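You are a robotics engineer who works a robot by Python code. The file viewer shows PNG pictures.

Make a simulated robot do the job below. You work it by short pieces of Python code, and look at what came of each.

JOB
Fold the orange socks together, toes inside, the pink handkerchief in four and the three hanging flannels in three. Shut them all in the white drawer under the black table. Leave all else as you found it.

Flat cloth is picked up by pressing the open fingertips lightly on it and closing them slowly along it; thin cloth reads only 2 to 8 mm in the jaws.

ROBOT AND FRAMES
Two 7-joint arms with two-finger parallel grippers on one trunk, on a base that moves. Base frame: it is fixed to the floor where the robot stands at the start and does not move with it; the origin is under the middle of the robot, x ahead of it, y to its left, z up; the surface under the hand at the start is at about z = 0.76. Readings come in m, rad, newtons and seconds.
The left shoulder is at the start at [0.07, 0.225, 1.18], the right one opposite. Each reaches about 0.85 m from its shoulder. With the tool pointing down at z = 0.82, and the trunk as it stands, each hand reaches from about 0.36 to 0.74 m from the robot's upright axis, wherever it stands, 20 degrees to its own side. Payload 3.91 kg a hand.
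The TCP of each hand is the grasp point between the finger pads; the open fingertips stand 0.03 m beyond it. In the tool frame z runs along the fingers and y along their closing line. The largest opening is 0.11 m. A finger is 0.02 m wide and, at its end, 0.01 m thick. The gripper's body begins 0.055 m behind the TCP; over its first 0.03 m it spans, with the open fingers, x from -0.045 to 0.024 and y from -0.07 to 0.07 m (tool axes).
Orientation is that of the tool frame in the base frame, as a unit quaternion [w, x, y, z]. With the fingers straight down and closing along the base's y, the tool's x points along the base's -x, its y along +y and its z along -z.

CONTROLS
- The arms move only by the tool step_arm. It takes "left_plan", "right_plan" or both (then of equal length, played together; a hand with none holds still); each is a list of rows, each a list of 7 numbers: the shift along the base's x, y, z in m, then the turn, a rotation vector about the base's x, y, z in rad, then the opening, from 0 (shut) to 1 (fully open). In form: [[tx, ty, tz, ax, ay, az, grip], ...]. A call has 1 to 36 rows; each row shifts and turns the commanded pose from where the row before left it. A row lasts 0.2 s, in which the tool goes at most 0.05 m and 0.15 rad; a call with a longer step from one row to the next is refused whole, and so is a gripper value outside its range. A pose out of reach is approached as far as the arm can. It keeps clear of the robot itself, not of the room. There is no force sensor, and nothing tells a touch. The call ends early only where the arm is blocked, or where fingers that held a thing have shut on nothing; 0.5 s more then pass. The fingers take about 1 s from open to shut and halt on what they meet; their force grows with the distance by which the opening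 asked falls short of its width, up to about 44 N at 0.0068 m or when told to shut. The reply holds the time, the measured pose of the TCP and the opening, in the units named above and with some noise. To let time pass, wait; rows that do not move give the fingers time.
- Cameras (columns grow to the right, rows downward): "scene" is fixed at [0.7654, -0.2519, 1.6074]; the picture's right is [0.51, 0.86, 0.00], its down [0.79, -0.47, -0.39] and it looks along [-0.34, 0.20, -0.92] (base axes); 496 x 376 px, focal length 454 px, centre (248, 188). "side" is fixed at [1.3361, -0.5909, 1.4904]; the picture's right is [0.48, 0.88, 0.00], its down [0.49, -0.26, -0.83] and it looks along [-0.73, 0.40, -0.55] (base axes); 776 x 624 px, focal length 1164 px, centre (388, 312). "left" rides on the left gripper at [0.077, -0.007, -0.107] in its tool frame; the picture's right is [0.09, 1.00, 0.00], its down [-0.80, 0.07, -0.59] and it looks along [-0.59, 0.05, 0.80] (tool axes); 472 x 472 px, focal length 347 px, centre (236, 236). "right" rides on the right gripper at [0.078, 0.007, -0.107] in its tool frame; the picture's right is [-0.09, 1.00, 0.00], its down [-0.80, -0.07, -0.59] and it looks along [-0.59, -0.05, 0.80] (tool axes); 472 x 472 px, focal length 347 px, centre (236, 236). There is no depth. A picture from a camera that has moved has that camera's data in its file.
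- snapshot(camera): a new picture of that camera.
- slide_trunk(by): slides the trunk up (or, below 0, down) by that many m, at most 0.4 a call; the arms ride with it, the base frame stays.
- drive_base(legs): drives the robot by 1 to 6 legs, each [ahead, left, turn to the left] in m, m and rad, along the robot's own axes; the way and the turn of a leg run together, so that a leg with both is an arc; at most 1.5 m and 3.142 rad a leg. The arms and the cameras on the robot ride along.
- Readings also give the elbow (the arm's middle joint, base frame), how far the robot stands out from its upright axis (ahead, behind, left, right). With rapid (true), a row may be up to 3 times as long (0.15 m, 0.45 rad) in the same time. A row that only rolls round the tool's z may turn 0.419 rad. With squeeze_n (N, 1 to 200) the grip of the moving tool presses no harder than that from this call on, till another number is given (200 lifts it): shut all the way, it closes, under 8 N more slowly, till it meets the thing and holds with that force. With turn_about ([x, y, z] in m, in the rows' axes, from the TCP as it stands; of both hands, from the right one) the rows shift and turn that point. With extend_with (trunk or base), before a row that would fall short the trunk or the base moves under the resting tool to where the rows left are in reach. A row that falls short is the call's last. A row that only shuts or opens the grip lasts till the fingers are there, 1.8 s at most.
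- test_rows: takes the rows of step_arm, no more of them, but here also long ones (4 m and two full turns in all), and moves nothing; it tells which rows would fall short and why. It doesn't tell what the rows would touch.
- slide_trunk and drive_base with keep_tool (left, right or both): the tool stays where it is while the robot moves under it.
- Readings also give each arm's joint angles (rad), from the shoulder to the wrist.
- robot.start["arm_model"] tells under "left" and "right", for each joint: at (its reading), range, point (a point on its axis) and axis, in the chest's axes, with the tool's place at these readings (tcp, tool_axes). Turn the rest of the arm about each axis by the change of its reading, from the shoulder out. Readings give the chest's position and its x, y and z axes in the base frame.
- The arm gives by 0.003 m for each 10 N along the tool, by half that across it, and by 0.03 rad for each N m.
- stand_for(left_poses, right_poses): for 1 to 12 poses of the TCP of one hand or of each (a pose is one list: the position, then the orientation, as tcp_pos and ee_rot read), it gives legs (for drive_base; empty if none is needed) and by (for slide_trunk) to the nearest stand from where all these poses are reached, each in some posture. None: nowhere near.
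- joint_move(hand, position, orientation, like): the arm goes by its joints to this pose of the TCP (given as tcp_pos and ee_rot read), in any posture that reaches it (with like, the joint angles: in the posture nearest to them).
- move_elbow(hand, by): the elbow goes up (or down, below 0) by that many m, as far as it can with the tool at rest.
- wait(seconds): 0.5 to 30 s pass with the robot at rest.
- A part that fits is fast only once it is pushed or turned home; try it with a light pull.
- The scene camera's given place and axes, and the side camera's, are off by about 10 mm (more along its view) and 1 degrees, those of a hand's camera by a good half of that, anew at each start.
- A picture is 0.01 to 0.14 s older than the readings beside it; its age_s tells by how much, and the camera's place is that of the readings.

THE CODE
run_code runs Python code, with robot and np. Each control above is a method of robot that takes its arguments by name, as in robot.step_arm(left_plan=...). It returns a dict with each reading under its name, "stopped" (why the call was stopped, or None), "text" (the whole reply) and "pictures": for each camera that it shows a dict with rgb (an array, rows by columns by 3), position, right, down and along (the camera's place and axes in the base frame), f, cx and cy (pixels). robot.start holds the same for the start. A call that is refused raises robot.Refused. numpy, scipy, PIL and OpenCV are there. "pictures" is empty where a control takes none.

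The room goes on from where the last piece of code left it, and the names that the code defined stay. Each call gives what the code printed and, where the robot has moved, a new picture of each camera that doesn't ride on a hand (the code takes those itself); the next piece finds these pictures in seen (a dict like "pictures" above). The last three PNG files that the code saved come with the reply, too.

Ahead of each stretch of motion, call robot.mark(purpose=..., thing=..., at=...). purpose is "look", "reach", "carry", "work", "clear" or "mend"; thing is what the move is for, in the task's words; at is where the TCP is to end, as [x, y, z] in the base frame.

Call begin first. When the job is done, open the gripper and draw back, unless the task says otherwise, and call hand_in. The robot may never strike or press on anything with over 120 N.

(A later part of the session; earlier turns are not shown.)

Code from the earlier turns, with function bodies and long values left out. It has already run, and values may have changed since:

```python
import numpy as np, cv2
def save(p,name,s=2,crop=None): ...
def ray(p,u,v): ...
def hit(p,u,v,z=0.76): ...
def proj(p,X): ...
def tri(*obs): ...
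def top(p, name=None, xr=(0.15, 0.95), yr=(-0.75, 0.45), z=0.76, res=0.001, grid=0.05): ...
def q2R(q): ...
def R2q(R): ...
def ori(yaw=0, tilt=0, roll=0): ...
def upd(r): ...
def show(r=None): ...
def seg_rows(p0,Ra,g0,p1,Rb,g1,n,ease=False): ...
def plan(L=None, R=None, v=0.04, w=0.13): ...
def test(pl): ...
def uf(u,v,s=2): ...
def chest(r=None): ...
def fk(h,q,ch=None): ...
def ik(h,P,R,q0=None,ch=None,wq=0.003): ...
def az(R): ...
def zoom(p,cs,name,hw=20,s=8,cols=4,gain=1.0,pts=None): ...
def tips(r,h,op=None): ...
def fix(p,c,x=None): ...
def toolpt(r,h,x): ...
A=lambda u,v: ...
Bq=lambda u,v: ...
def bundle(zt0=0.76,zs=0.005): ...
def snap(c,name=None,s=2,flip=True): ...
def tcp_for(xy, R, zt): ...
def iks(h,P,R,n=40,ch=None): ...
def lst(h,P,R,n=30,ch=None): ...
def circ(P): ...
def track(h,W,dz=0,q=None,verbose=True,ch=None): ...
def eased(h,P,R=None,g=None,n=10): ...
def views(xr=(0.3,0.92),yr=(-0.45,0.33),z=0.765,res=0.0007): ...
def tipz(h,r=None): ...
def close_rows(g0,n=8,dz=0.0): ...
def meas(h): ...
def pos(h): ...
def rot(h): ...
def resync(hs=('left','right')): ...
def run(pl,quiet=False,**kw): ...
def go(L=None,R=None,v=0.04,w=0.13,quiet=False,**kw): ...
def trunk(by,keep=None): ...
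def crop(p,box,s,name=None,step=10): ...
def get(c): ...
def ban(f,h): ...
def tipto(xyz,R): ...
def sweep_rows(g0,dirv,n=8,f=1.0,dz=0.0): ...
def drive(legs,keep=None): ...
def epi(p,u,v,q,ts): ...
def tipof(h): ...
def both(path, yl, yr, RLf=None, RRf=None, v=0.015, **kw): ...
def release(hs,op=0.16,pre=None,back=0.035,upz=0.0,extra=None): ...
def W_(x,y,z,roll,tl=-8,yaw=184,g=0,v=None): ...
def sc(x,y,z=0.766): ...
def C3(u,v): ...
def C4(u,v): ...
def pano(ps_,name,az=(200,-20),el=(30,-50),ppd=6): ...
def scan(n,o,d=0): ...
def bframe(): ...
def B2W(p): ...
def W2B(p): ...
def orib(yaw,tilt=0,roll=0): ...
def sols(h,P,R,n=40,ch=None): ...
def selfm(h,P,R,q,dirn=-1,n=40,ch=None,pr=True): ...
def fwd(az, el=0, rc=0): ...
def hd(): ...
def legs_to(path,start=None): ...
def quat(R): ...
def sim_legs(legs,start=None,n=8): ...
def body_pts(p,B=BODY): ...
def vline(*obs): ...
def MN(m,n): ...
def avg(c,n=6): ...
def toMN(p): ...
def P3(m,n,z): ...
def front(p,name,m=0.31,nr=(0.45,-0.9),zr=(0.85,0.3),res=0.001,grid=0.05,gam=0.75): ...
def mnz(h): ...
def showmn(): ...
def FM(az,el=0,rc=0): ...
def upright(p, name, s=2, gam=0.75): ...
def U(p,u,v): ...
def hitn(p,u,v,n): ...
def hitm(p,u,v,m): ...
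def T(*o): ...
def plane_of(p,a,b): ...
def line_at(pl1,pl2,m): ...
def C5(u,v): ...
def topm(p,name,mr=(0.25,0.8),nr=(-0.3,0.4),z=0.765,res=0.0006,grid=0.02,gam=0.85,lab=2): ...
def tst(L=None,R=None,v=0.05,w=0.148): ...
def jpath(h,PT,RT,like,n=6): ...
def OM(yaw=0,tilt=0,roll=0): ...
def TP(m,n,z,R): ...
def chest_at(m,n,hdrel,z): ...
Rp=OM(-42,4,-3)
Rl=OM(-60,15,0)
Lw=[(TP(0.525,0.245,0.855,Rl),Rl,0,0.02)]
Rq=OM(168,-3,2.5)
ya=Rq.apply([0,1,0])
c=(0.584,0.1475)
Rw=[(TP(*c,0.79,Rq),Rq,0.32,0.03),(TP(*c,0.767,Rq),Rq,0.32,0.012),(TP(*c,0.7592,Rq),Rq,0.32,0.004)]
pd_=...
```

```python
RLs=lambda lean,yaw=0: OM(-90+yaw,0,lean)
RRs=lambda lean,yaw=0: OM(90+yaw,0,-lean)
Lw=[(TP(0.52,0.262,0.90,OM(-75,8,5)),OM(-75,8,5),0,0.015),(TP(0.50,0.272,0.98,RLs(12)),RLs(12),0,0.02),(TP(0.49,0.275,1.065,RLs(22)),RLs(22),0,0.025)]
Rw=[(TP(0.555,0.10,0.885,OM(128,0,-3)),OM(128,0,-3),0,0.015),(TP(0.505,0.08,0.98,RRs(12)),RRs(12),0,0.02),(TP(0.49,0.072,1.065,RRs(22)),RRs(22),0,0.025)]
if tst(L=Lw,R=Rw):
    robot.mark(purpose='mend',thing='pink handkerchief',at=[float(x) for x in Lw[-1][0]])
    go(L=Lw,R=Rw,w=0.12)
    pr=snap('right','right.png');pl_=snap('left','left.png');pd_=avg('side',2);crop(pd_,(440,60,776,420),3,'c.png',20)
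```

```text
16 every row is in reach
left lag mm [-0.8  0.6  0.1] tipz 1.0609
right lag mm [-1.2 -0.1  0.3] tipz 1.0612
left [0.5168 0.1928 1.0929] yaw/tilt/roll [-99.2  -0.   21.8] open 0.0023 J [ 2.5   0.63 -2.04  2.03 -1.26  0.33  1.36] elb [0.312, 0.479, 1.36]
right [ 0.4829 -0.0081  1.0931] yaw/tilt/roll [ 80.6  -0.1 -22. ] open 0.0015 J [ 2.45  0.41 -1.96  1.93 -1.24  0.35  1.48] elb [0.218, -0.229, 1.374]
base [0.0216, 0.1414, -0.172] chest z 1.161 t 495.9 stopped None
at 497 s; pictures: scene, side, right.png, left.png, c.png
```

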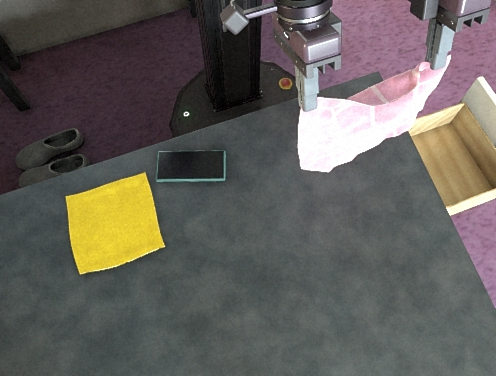

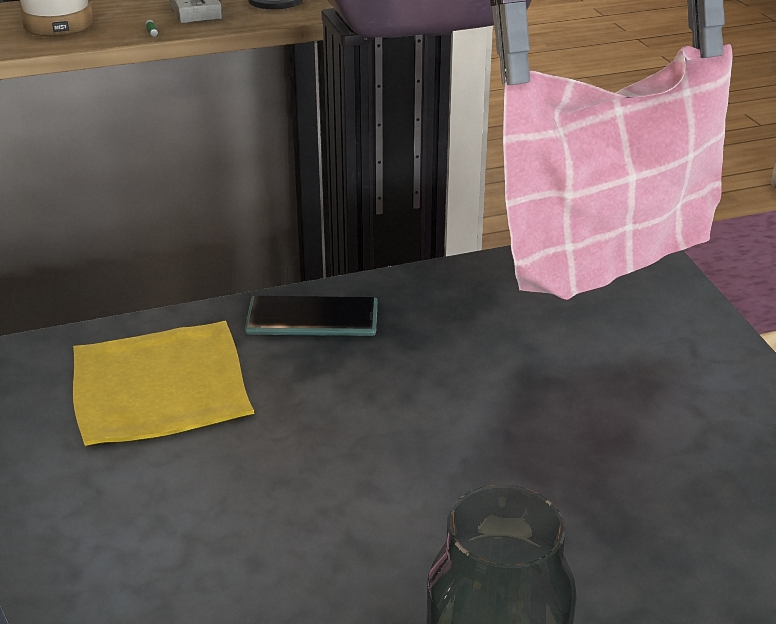

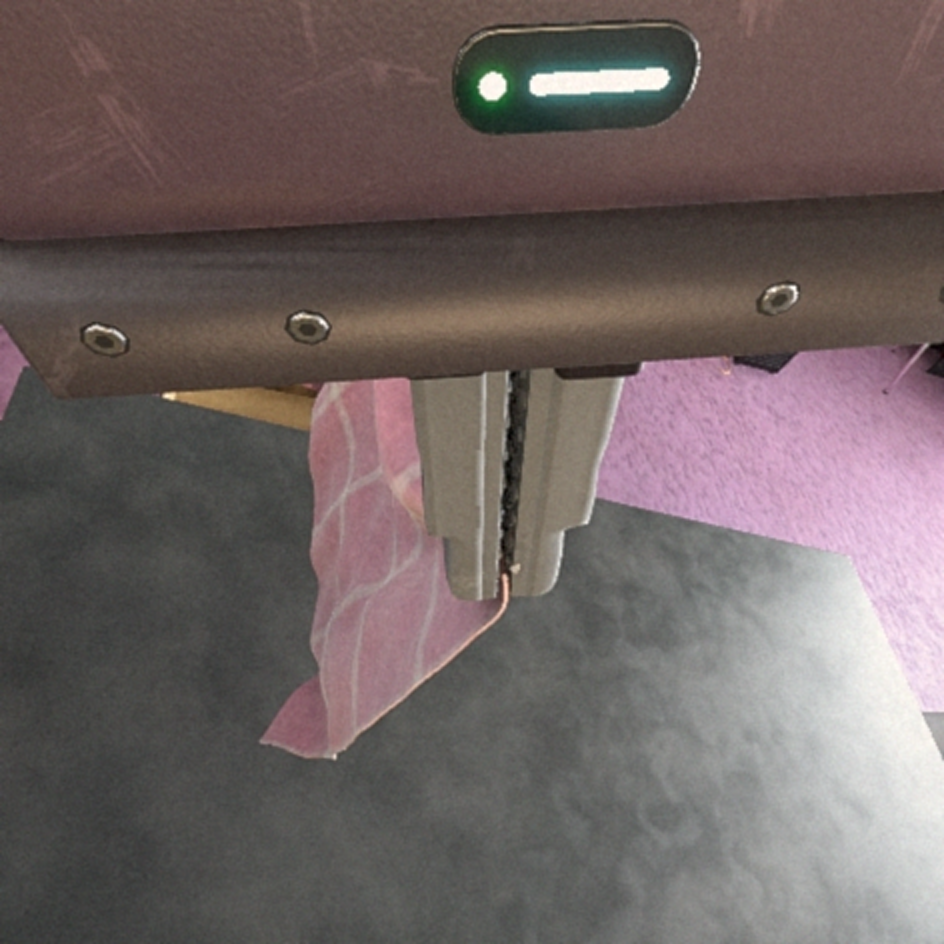

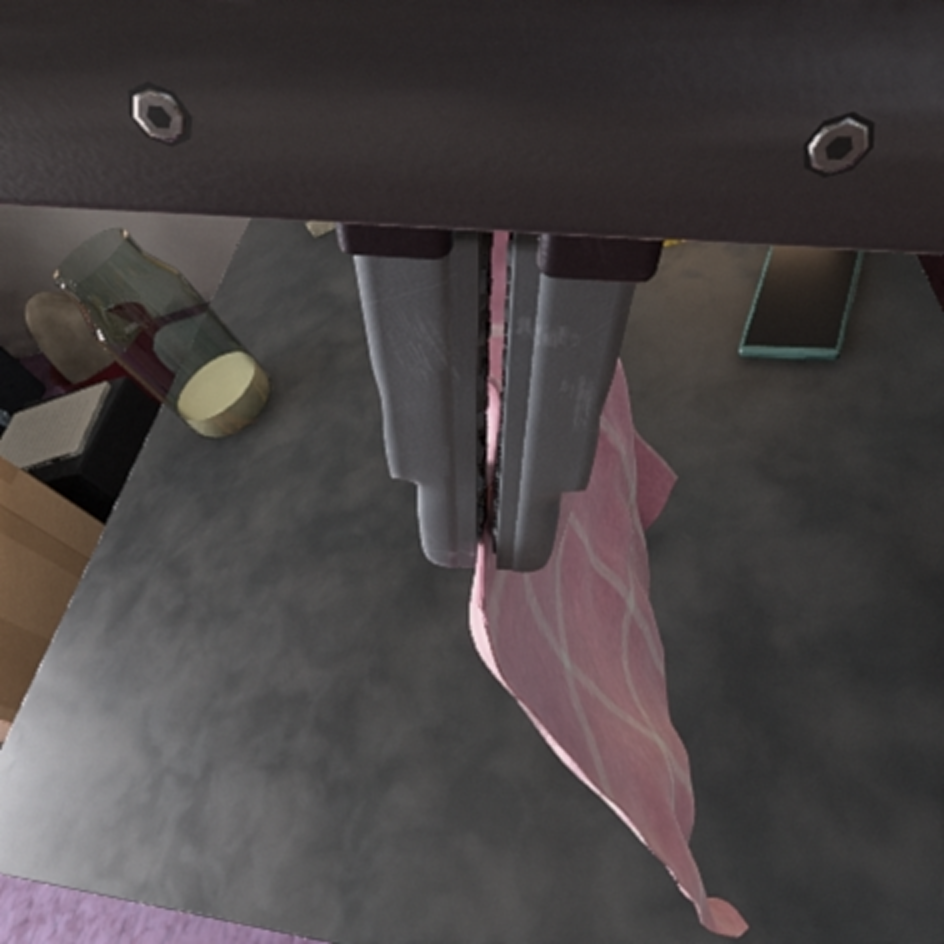

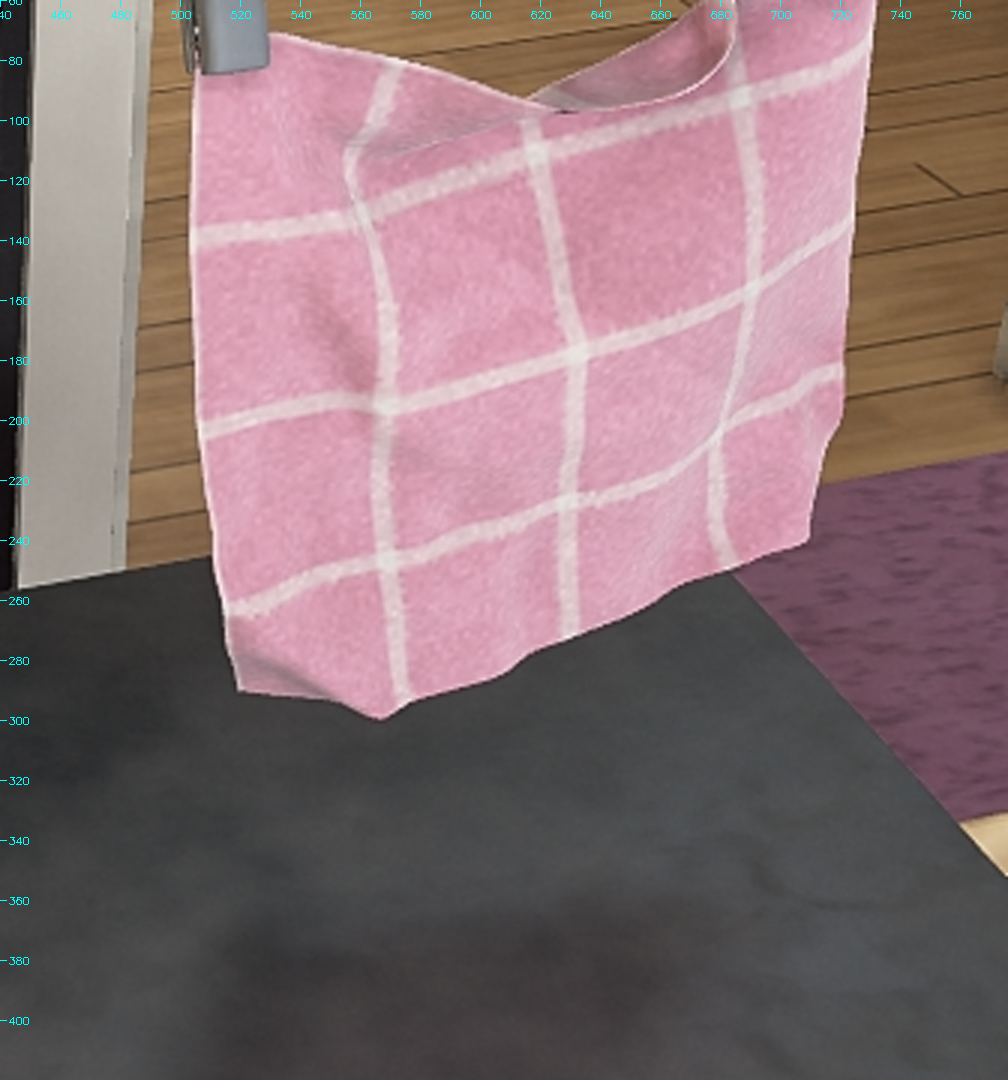

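```python
def C6(u,v): return (440+u/3,60+v/3)
for nm,uv in [('R s1',(195,240)),('R s2',(202,432)),('R s3',(228,610)),('L s1',(868,48)),('L s2',(852,218)),('L s3',(842,372)),('L bottom',(808,542)),('mid bottom',(570,637)),('c',(577,352)),('R bot',(380,718))]:
    print(nm,toMN(hitm(pd_,*C6(*uv),0.492)))
def pair(c,az,sep,z,lean,dzl=0,dal=0):
    # centre c=(m,n); az = direction the pair faces (0: left hand at +n); lean>0 fingers point along az
    a=np.radians(az);f=np.array([np.cos(a),np.sin(a)]);l=np.array([-f[1],f[0]]);c=np.array(c)
    RL_=OM(-90+az,0,lean);RR_=OM(90+az,0,-lean);pl=c+l*sep/2+f*dal;pr_=c-l*sep/2
    return (TP(*pl,z+dzl,RL_),RL_),(TP(*pr_,z,RR_),RR_)
path=[((0.46,0.2),-30,1.06,15),((0.41,0.27),-65,1.05,5),((0.385,0.30),-90,1.03,0),((0.385,0.20),-90,0.95,0),((0.385,0.10),-90,0.89,5),((0.385,0.18),-90,0.85,22),((0.385,0.255),-90,0.775,35)]
for b in [(-0.05,0.40,-30,1.22),(-0.08,0.35,-20,1.22),(0.0,0.55,-45,1.22)]:
    ch=chest_at(*b);print(b)
    W=[pair(c,az,0.22,z,le) for c,az,z,le in path]
    track('left',[w[0] for w in W],ch=ch);track('right',[w[1] for w in W],ch=ch)
```

```text
R s1 [0.492 0.061 1.01 ]
R s2 [0.492 0.068 0.939]
R s3 [0.492 0.082 0.867]
L s1 [0.492 0.3   1.044]
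L s2 [0.492 0.306 0.981]
L s3 [0.492 0.313 0.921]
L bottom [0.492 0.311 0.852]
mid bottom [0.492 0.218 0.83 ]
c [0.492 0.205 0.946]
R bot [0.492 0.145 0.81 ]
(-0.05, 0.4, -30, 1.22)
[0.551 0.211 1.089] [ 2.33  0.62 -2.21  1.78 -1.17  0.33  1.09] err 0.0 m 0.3
[0.554 0.231 1.08 ] [ 2.35  0.58 -2.32  1.67 -1.16  0.57  0.38] err 0.0 m 0.25
[0.538 0.214 1.06 ] [ 2.28  0.46 -2.32  1.61 -1.17  0.61 -0.02] err 0.0 m 0.25
[0.521 0.116 0.98 ] [ 2.01  0.17 -2.3   1.29 -1.06  0.59  0.07] err 0.0 m 0.27
[0.505 0.02  0.92 ] [ 1.76 -0.1  -2.32  0.84 -0.97  0.64  0.05] err 0.0 m 0.25
[0.52  0.107 0.878] [ 1.78  0.45 -2.26  1.47 -0.6   0.23  0.07] err 0.0 m 0.31
[0.533 0.187 0.8  ] [ 1.58  0.77 -2.32  1.58 -0.24  0.14 -0.2 ] err 0.0 m 0.25
[0.411 0.041 1.089] [ 2.24  0.2  -2.07  1.59 -1.15  0.4   1.37] err 0.0 m 0.32
[0.342 0.172 1.08 ] [ 2.28  0.1  -1.9   1.81 -1.22  0.57  2.3 ] err 0.0 m 0.25
[0.321 0.25  1.06 ] [ 2.14  0.03 -1.72  1.86 -1.27  0.51  2.91] err 0.0003 m 0.09
[0.304 0.152 0.98 ] [ 2.02  0.25 -1.95  1.95 -1.16  0.31  2.73] err 0.0 m 0.27
[0.288 0.056 0.92 ] [ 1.96  0.36 -2.17  1.89 -1.11  0.16  2.51] err 0.0 m 0.36
[0.303 0.143 0.878] [ 1.86 -0.15 -2.17  1.76 -1.27  0.09  2.88] err 0.0003 m 0.12
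[0.316 0.223 0.8  ] [ 1.51 -0.38 -2.19  1.45 -1.45 -0.13  2.91] err 0.044 m 0.02
(-0.08, 0.35, -20, 1.22)
[0.551 0.211 1.089] [ 2.28  0.48 -2.22  1.61 -1.09  0.4   0.93] err 0.0 m 0.35
[0.554 0.231 1.08 ] [ 2.27  0.41 -2.32  1.46 -1.12  0.66  0.21] err 0.0 m 0.25
[0.538 0.214 1.06 ] [ 2.21  0.3  -2.32  1.41 -1.15  0.69 -0.2 ] err 0.0 m 0.25
[0.521 0.116 0.98 ] [ 1.96  0.   -2.32  1.09 -1.07  0.68 -0.11] err 0.0 m 0.25
[0.505 0.02  0.92 ] [ 1.66 -0.31 -2.38  0.53 -1.04  0.77 -0.17] err 0.001 m 0.09
[0.52  0.107 0.878] [ 1.71  0.32 -2.18  1.28 -0.66  0.35 -0.1 ] err 0.0 m 0.38
[0.533 0.187 0.8  ] [ 1.52  0.62 -2.23  1.37 -0.31  0.3  -0.3 ] err 0.0 m 0.34
[0.411 0.041 1.089] [ 2.25  0.27 -2.08  1.63 -1.2   0.37  1.49] err 0.0 m 0.26
[0.342 0.172 1.08 ] [ 2.29  0.11 -1.93  1.79 -1.22  0.58  2.43] err 0.0 m 0.25
[0.321 0.25  1.06 ] [ 2.04  0.04 -1.67  1.78 -1.39  0.45  2.98] err 0.0012 m 0.02
[0.304 0.152 0.98 ] [ 1.95  0.3  -1.89  1.95 -1.25  0.27  2.85] err 0.0002 m 0.15
[0.288 0.056 0.92 ] [ 1.9   0.45 -2.09  1.94 -1.2   0.11  2.65] err 0.0 m 0.27
[0.303 0.143 0.878] [ 1.83 -0.12 -2.15  1.72 -1.31  0.13  2.98] err 0.0005 m 0.02
[0.316 0.223 0.8  ] [ 1.52 -0.38 -2.2   1.36 -1.45 -0.02  2.98] err 0.0447 m 0.02
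(0.0, 0.55, -45, 1.22)
[0.551 0.211 1.089] [ 2.32  0.54 -2.2   1.74 -1.22  0.33  1.37] err 0.0 m 0.25
[0.554 0.231 1.08 ] [ 2.35  0.55 -2.31  1.68 -1.15  0.56  0.69] err 0.0 m 0.26
[0.538 0.214 1.06 ] [ 2.28  0.42 -2.32  1.59 -1.15  0.63  0.27] err 0.0 m 0.25
[0.521 0.116 0.98 ] [ 1.97  0.11 -2.32  1.13 -1.09  0.64  0.24] err 0.0 m 0.25
[0.505 0.02  0.92 ] [ 1.62 -0.26 -2.5   0.41 -1.    0.86  0.16] err 0.002 m 0.06
[0.52  0.107 0.878] [ 1.79  0.39 -2.31  1.41 -0.58  0.19  0.35] err 0.0 m 0.26
[0.533 0.187 0.8  ] [ 1.58  0.74 -2.32  1.63 -0.22 -0.08  0.05] err 0.0 m 0.25
[0.411 0.041 1.089] [ 2.21  0.13 -2.19  1.35 -1.02  0.51  1.  ] err 0.0 m 0.38
[0.342 0.172 1.08 ] [ 2.26  0.19 -1.99  1.74 -1.22  0.54  1.86] err 0.0 m 0.25
[0.321 0.25  1.06 ] [ 2.19  0.2  -1.85  1.92 -1.22  0.52  2.51] err 0.0 m 0.25
[0.304 0.152 0.98 ] [ 2.06  0.31 -2.09  1.82 -1.11  0.37  2.26] err 0.0 m 0.36
[0.288 0.056 0.92 ] [ 1.97  0.32 -2.28  1.63 -1.02  0.27  2.05] err 0.0 m 0.29
[0.303 0.143 0.878] [ 1.89  0.   -2.25  1.76 -1.16 -0.03  2.47] err 0.0 m 0.31
[0.316 0.223 0.8  ] [ 1.58 -0.38 -2.31  1.51 -1.38 -0.21  2.73] err 0.0006 m 0.02
at 497 s; pictures: none, as the robot has not moved
```

```python
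def pair(c,az,sep,z,lean,dzl=0,dal=0):
    a=np.radians(az);f=np.array([np.cos(a),np.sin(a)]);l=np.array([-f[1],f[0]]);c=np.array(c)
    RL_=OM(-90+az,0,lean);RR_=OM(90+az,0,-lean);pl=c+l*sep/2+f*dal;pr_=c-l*sep/2
    return (TP(*pl,z+dzl,RL_),RL_),(TP(*pr_,z,RR_),RR_)
path=[((0.385,0.26),-90,1.04,8,-0.035,0),((0.385,0.16),-90,0.95,10,-0.035,0),((0.385,0.05),-90,0.89,15,-0.03,0.0),((0.385,0.13),-90,0.85,25,-0.02,0.02),((0.385,0.205),-90,0.775,35,0,0.035)]
for b in [(0.08,0.62,-58,1.16),(0.05,0.56,-52,1.16),(0.05,0.56,-52,1.22)]:
    ch=chest_at(*b);print(b)
    W=[pair(c,az,0.222,z,le,a,d) for c,az,z,le,a,d in path]
    track('left',[w[0] for w in W],ch=ch);track('right',[w[1] for w in W],ch=ch)
```

```text
(0.08, 0.62, -58, 1.16)
[0.533 0.179 1.035] [ 2.36  0.53 -2.26  1.71 -1.12  0.56  0.56] err 0.0 m 0.31
[0.516 0.081 0.945] [ 2.05  0.28 -2.29  1.33 -0.94  0.5   0.56] err 0.0 m 0.28
[ 0.499 -0.025  0.889] [ 1.73 -0.06 -2.32  0.66 -0.88  0.6   0.42] err 0.0 m 0.25
[0.509 0.039 0.857] [ 1.82  0.35 -2.24  1.33 -0.66  0.15  0.54] err 0.0 m 0.32
[0.52  0.103 0.8  ] [ 1.74  0.6  -2.32  1.64 -0.37 -0.18  0.44] err 0.0 m 0.25
[0.314 0.215 1.07 ] [ 2.47  0.23 -1.96  1.9  -1.22  0.66  2.17] err 0.0 m 0.25
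[0.298 0.118 0.98 ] [ 2.28  0.24 -2.21  1.77 -1.09  0.43  2.  ] err 0.0 m 0.36
[0.28  0.012 0.919] [ 2.07  0.24 -2.32  1.49 -1.05  0.28  1.75] err 0.0 m 0.25
[0.294 0.095 0.877] [ 2.04  0.13 -2.28  1.77 -1.1  -0.03  2.11] err 0.0 m 0.29
[0.307 0.174 0.8  ] [ 1.84 -0.17 -2.31  1.78 -1.23 -0.27  2.5 ] err 0.0001 m 0.23
(0.05, 0.56, -52, 1.16)
[0.533 0.179 1.035] [ 2.39  0.58 -2.26  1.77 -1.11  0.56  0.47] err 0.0 m 0.3
[0.516 0.081 0.945] [ 2.08  0.32 -2.27  1.43 -0.94  0.47  0.49] err 0.0 m 0.3
[ 0.499 -0.025  0.889] [ 1.81  0.02 -2.32  0.9  -0.81  0.55  0.45] err 0.0 m 0.25
[0.509 0.039 0.857] [ 1.87  0.37 -2.29  1.43 -0.6   0.16  0.51] err 0.0 m 0.28
[0.52  0.103 0.8  ] [ 1.74  0.65 -2.32  1.7  -0.34 -0.15  0.32] err 0.0 m 0.25
[0.314 0.215 1.07 ] [ 2.48  0.19 -1.89  1.96 -1.22  0.69  2.39] err 0.0 m 0.25
[0.298 0.118 0.98 ] [ 2.31  0.24 -2.16  1.9  -1.1   0.43  2.21] err 0.0 m 0.36
[0.28  0.012 0.919] [ 2.13  0.28 -2.32  1.68 -1.06  0.24  1.97] err 0.0 m 0.25
[0.294 0.095 0.877] [ 2.07  0.08 -2.26  1.87 -1.14  0.01  2.34] err 0.0 m 0.31
[0.307 0.174 0.8  ] [ 1.84 -0.28 -2.28  1.79 -1.3  -0.17  2.7 ] err 0.0003 m 0.12
(0.05, 0.56, -52, 1.22)
[0.533 0.179 1.035] [ 2.28  0.59 -2.3   1.8  -1.02  0.43  0.5 ] err 0.0 m 0.27
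[0.516 0.081 0.945] [ 1.97  0.31 -2.3   1.41 -0.86  0.39  0.5 ] err 0.0 m 0.26
[ 0.499 -0.025  0.889] [ 1.68 -0.01 -2.32  0.81 -0.77  0.49  0.41] err 0.0 m 0.25
[0.509 0.039 0.857] [ 1.72  0.34 -2.29  1.35 -0.53  0.1   0.46] err 0.0 m 0.27
[0.52  0.103 0.8  ] [ 1.58  0.6  -2.32  1.57 -0.24 -0.17  0.26] err 0.0 m 0.25
[0.314 0.215 1.07 ] [ 2.31  0.18 -1.89  2.   -1.22  0.5   2.44] err 0.0 m 0.25
[0.298 0.118 0.98 ] [ 2.15  0.23 -2.17  1.88 -1.09  0.27  2.22] err 0.0 m 0.37
[0.28  0.012 0.919] [ 1.98  0.27 -2.32  1.63 -1.03  0.12  1.96] err 0.0 m 0.25
[0.294 0.095 0.877] [ 1.9   0.06 -2.29  1.78 -1.13 -0.13  2.33] err 0.0 m 0.28
[0.307 0.174 0.8  ] [ 1.61 -0.27 -2.33  1.63 -1.32 -0.33  2.64] err 0.0003 m 0.13
at 497 s; pictures: none, as the robot has not moved
```

```python
robot.mark(purpose='work',thing='pink handkerchief',at=[float(x) for x in P3(0.496,0.27,1.04)])
r=drive(legs_to([(*MN(0.07,0.60),-65.5)]));showmn()
def pgo(seq,sep,v=0.025,w=0.1,g=0,test_only=False):
    W=[pair(s[0],s[1],s[6] if len(s)>6 else sep,*s[2:6]) for s in seq]
    L=[(w_[0][0],w_[0][1],g) for w_ in W];R=[(w_[1][0],w_[1][1],g) for w_ in W]
    if test_only: return tst(L=L,R=R,v=v,w=w)
    return go(L=L,R=R,v=v,w=w)
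pgo([((0.388,0.265),-90,1.05,8,-0.035,0)],0.218)
pd_=avg('side',2);crop(pd_,(440,0,776,360),3,'c.png',20);pr=snap('right','right.png');pl_=snap('left','left.png')
```

```text
left [0.4901 0.1922 1.0933] yaw/tilt/roll [-1.541e+02 -1.000e-01  2.190e+01] open 0.0023 J [ 2.5   0.62 -2.04  2.03 -1.26  0.33  1.36] elb [0.605, 0.522, 1.36]
right [0.3066 0.1041 1.0933] yaw/tilt/roll [ 25.9  -0.2 -22.1] open 0.0015 J [ 2.45  0.41 -1.97  1.93 -1.23  0.35  1.48] elb [-0.029, 0.192, 1.373]
base [0.1586, 0.5624, -1.128] chest z 1.161 t 499.3 stopped None
stands out [0.51, 0.26, 0.46, 0.4]
base mn [0.064 0.581] hd rel -55.1 L [0.452 0.27  1.093] elb [0.511 0.615 1.36 ] R [0.285 0.153 1.093] elb [-0.06   0.185  1.373]
left lag mm [-0.2 -1.9  0.2] tipz 1.0136
right lag mm [-0.  -1.8 -0.5] tipz 1.048
left [0.5344 0.1816 1.0449] yaw/tilt/roll [170.6  -0.2   8.2] open 0.0023 J [ 2.41  0.63 -2.22  1.8  -1.18  0.54  0.51] elb [0.615, 0.506, 1.34]
right [0.3196 0.2176 1.0792] yaw/tilt/roll [-9.4  0.1 -7.9] open 0.0015 J [ 2.5   0.19 -1.88  1.94 -1.23  0.7   2.32] elb [0.029, 0.223, 1.397]
base [0.1563, 0.5606, -1.127] chest z 1.1606 t 502.4 stopped None
at 504 s; pictures: scene, side, c.png, right.png, left.png
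```

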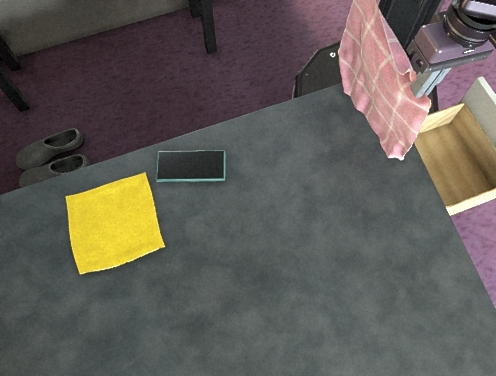

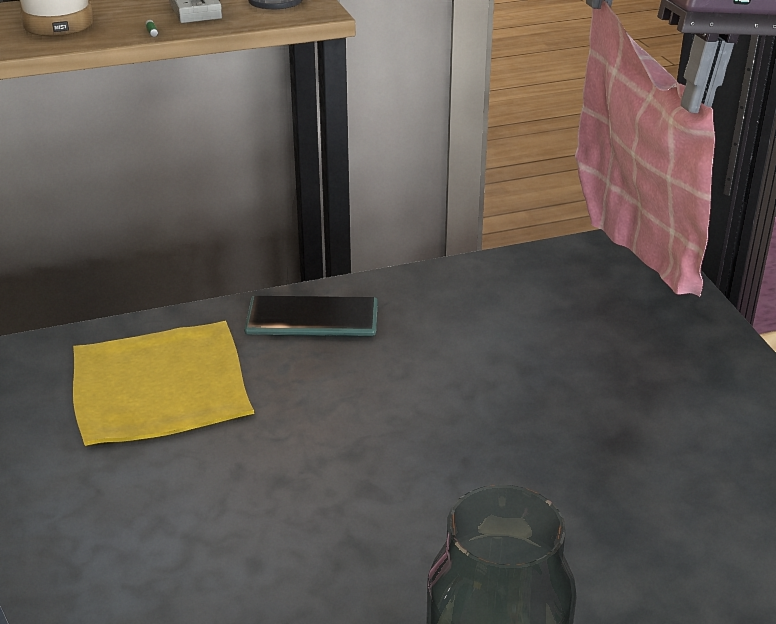

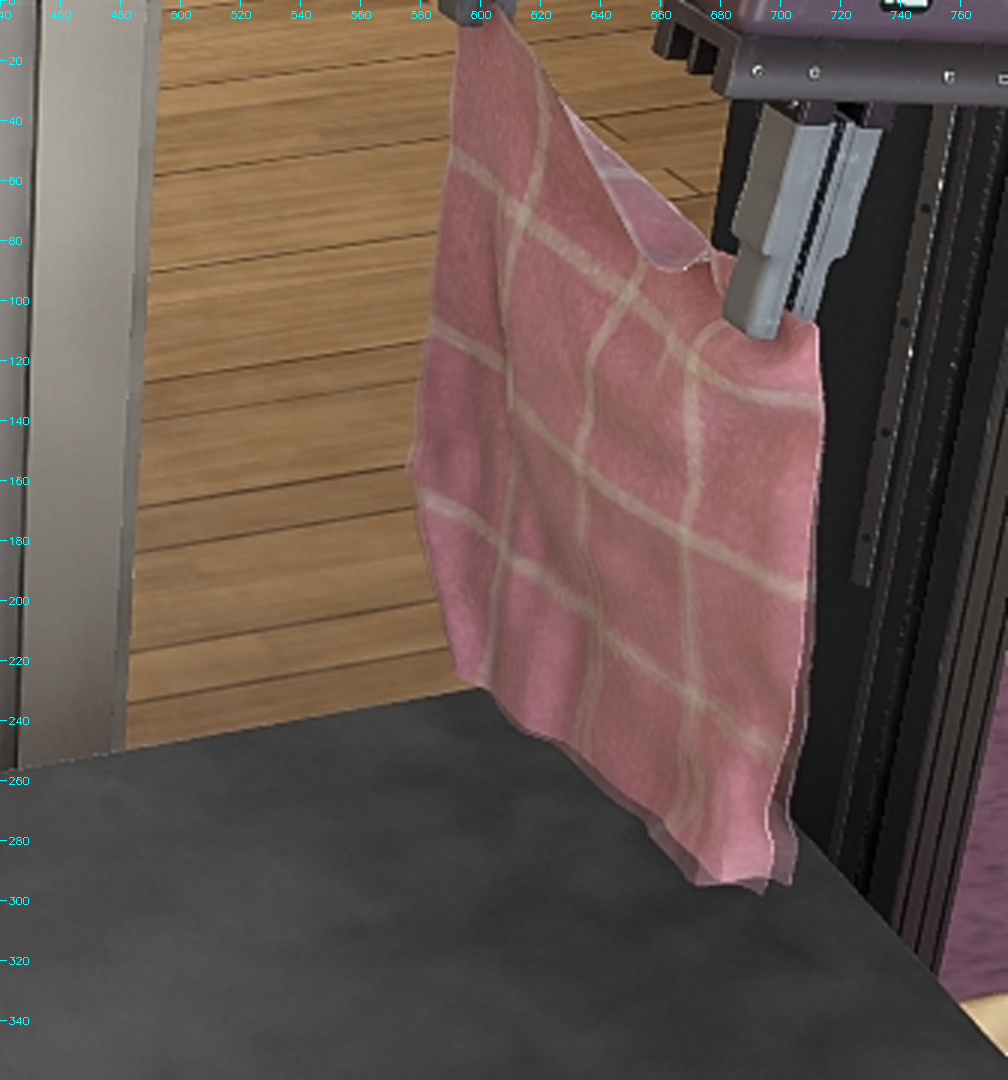

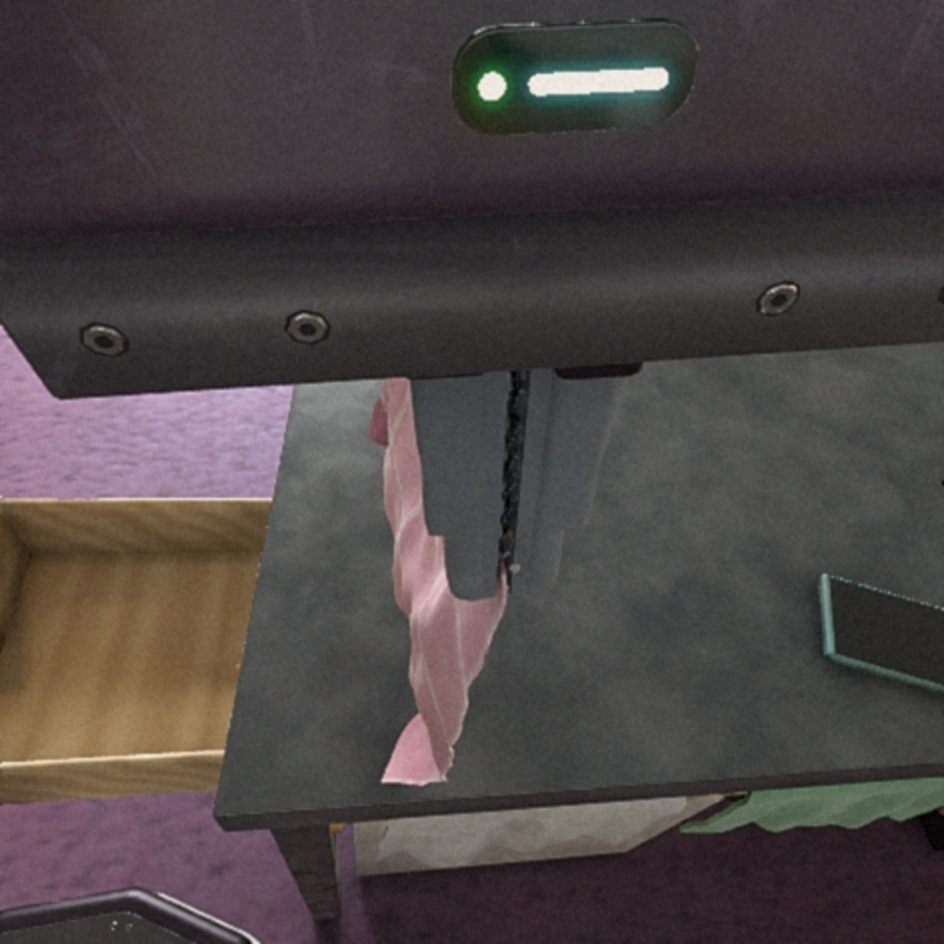

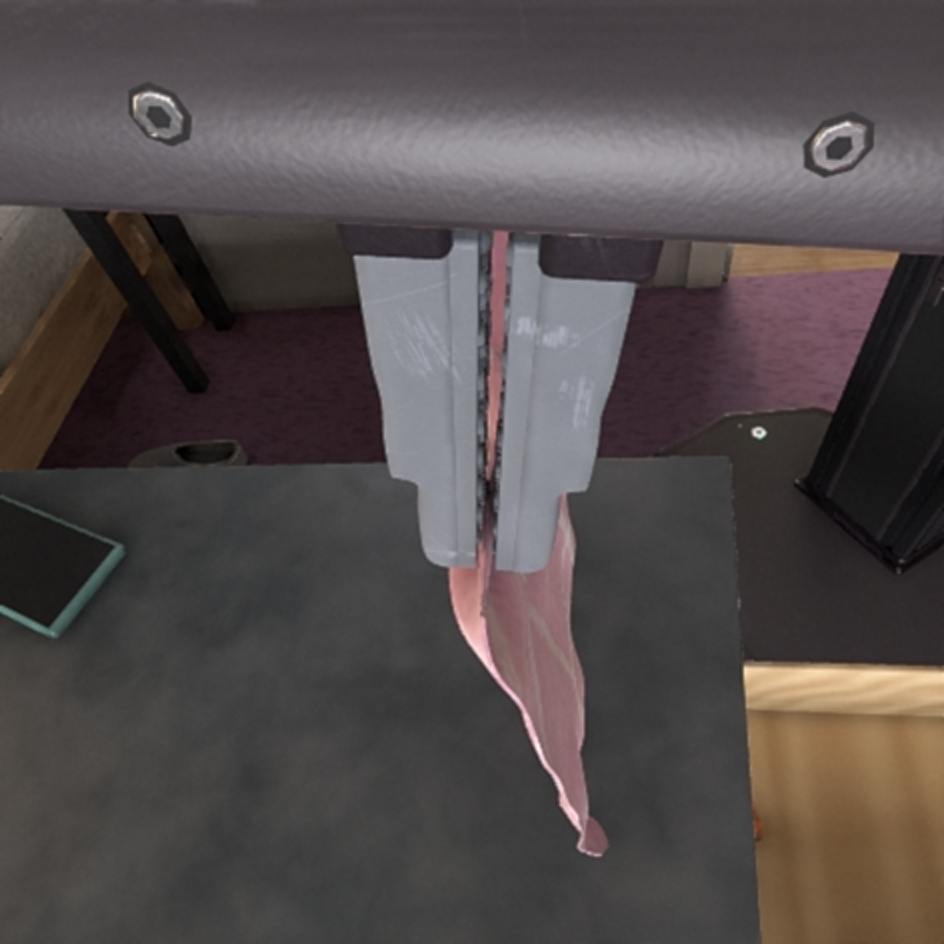

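```python
robot.mark(purpose='work',thing='pink handkerchief',at=[float(x) for x in P3(0.486,0.07,0.89)])
pgo([((0.378,0.255),-90,1.022,8,-0.04,0),((0.376,0.20),-90,0.975,9,-0.04,0),((0.376,0.13),-90,0.915,12,-0.038,0),((0.376,0.07),-90,0.895,15,-0.035,0)],0.22,v=0.015)
pd_=avg('side',2);crop(pd_,(380,100,776,420),3,'c.png',20);pr=snap('right','right.png');ps=avg('scene',3);topm(ps,'t1.png',mr=(0.22,0.6),nr=(-0.02,0.36),z=0.762,res=0.0004)
```

```text
left lag mm [-0.8 -1.4  0.5] tipz 0.8576
right lag mm [-0.5 -1.6 -0.6] tipz 0.8916
left [ 0.4914 -0.0049  0.8895] yaw/tilt/roll [170.4  -0.2  15. ] open 0.0023 J [ 1.84  0.15 -2.2   1.09 -0.89  0.39  0.46] elb [0.542, 0.346, 1.23]
right [0.2747 0.0312 0.9234] yaw/tilt/roll [ -9.2  -0.1 -14.9] open 0.0015 J [ 2.13  0.31 -2.24  1.72 -1.12  0.2   1.93] elb [0.025, 0.142, 1.303]
base [0.1563, 0.5606, -1.127] chest z 1.1607 t 508.2 stopped None
at 508 s; pictures: scene, side, c.png, right.png, t1.png
```

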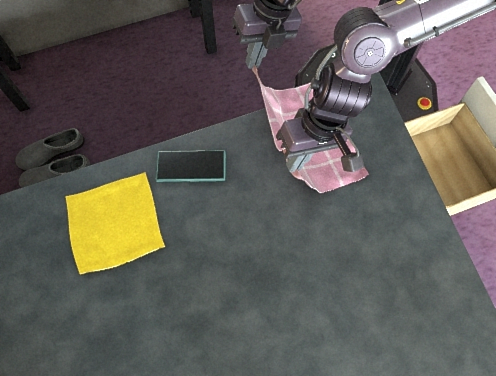

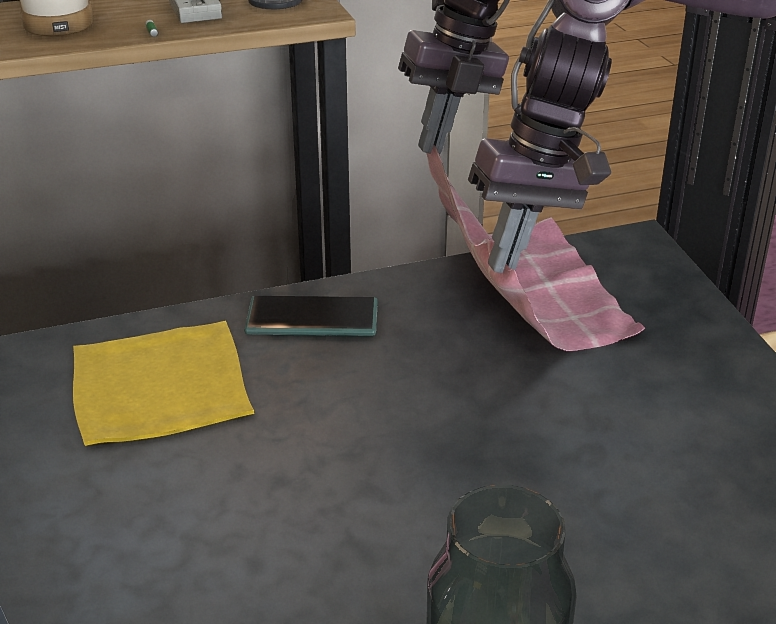

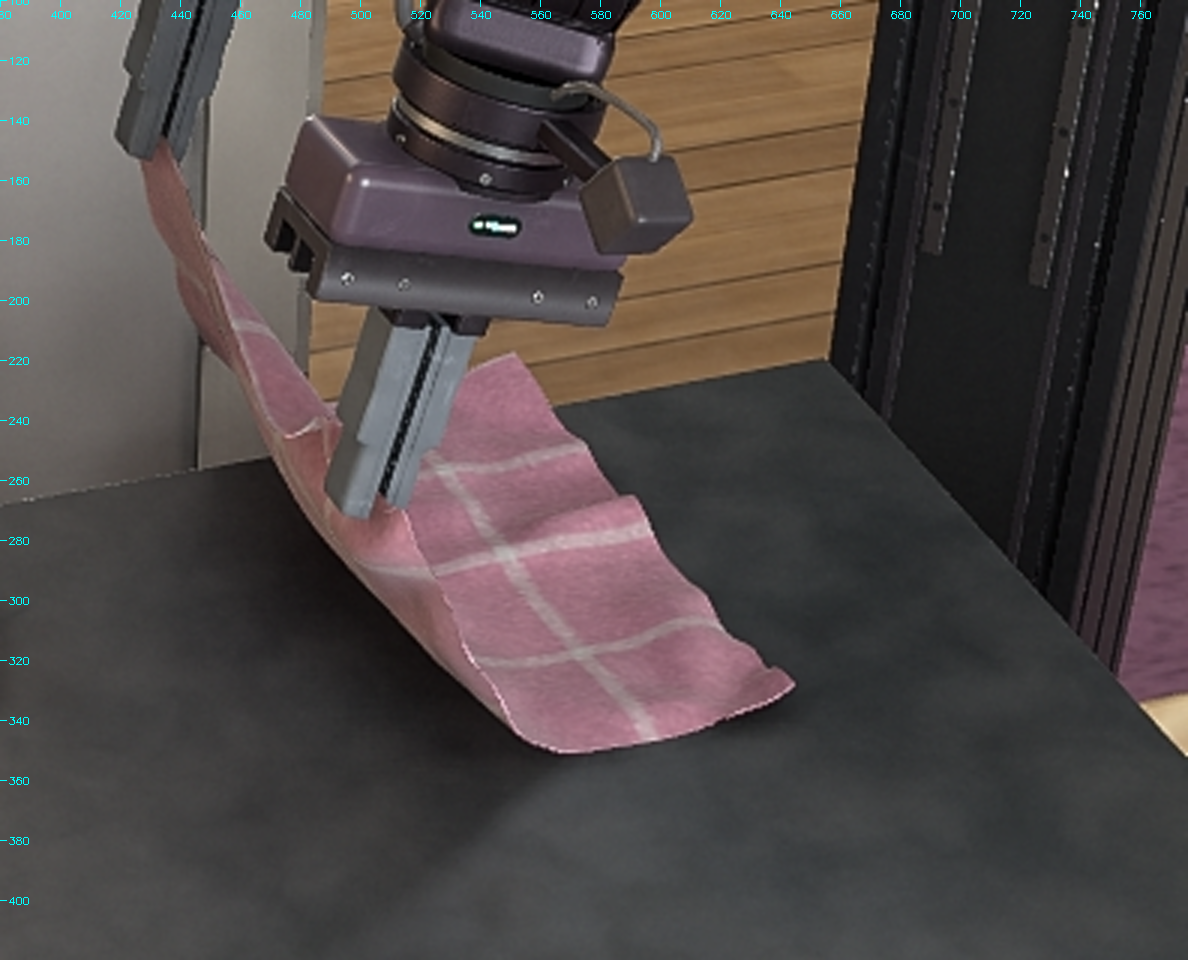

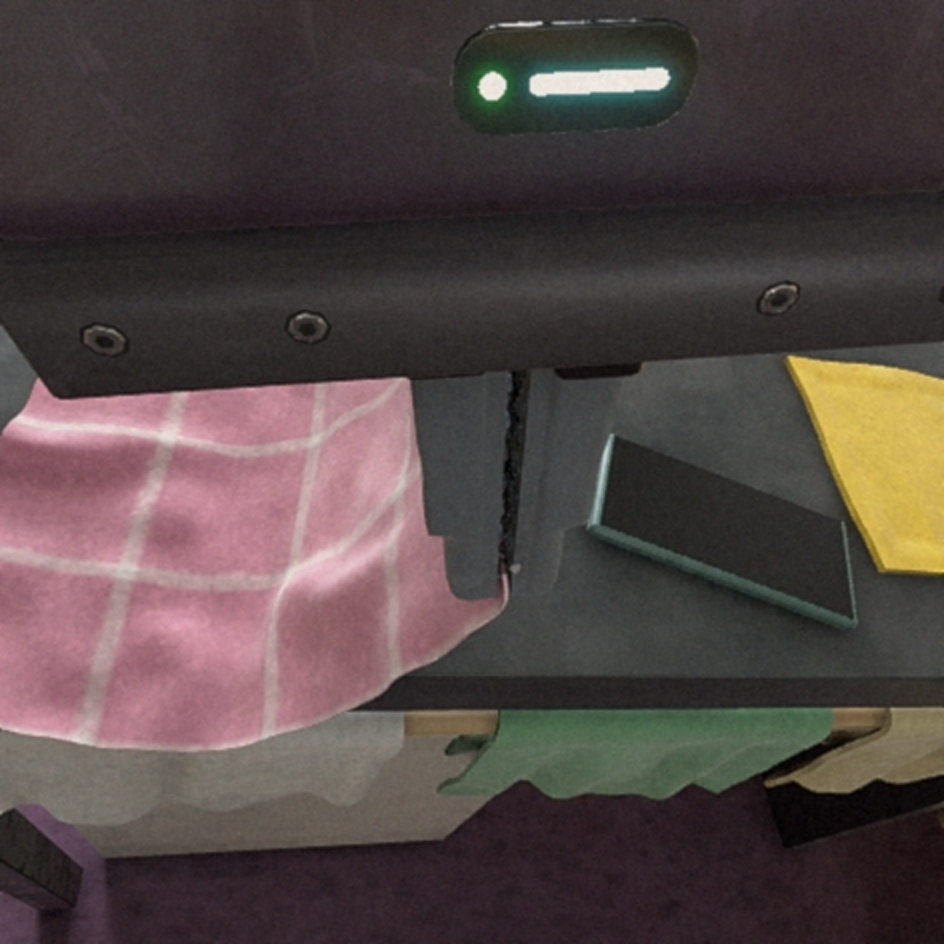

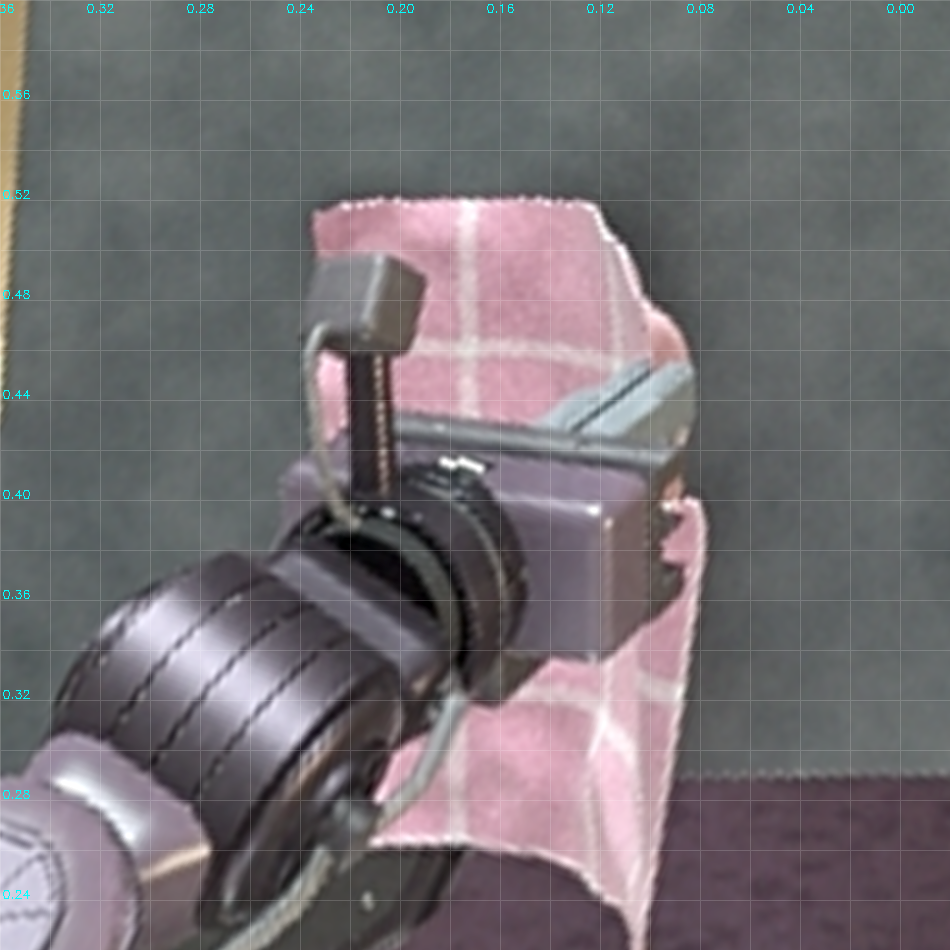

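```python
robot.mark(purpose='work',thing='pink handkerchief',at=[float(x) for x in P3(0.494,0.2,0.81)])
pgo([((0.379,0.13),-90,0.876,22,-0.033,0.008),((0.381,0.19),-90,0.83,30,-0.02,0.022),((0.382,0.224),-90,0.787,36,-0.002,0.036)],0.223,v=0.014)
pd_=avg('side',2);crop(pd_,(440,140,740,400),4,'c.png',20);pr=snap('right','right.png');pl_=snap('left','left.png')
```

```text
left lag mm [-0.1 -1.8  0. ] tipz 0.7785
right lag mm [ 0.5 -0.8  0.1] tipz 0.7808
left [0.5206 0.1196 0.8093] yaw/tilt/roll [170.5   0.   36. ] open 0.0023 J [ 1.67  0.81 -2.17  1.81 -0.43 -0.25  0.25] elb [0.671, 0.488, 1.172]
right [0.3072 0.1929 0.8114] yaw/tilt/roll [ -9.3  -0.1 -36. ] open 0.0015 J [ 1.86 -0.3  -2.24  1.84 -1.35 -0.2   2.72] elb [0.196, 0.201, 1.23]
base [0.1563, 0.5606, -1.127] chest z 1.1624 t 512.2 stopped None
at 512 s; pictures: scene, side, c.png, right.png, left.png
```

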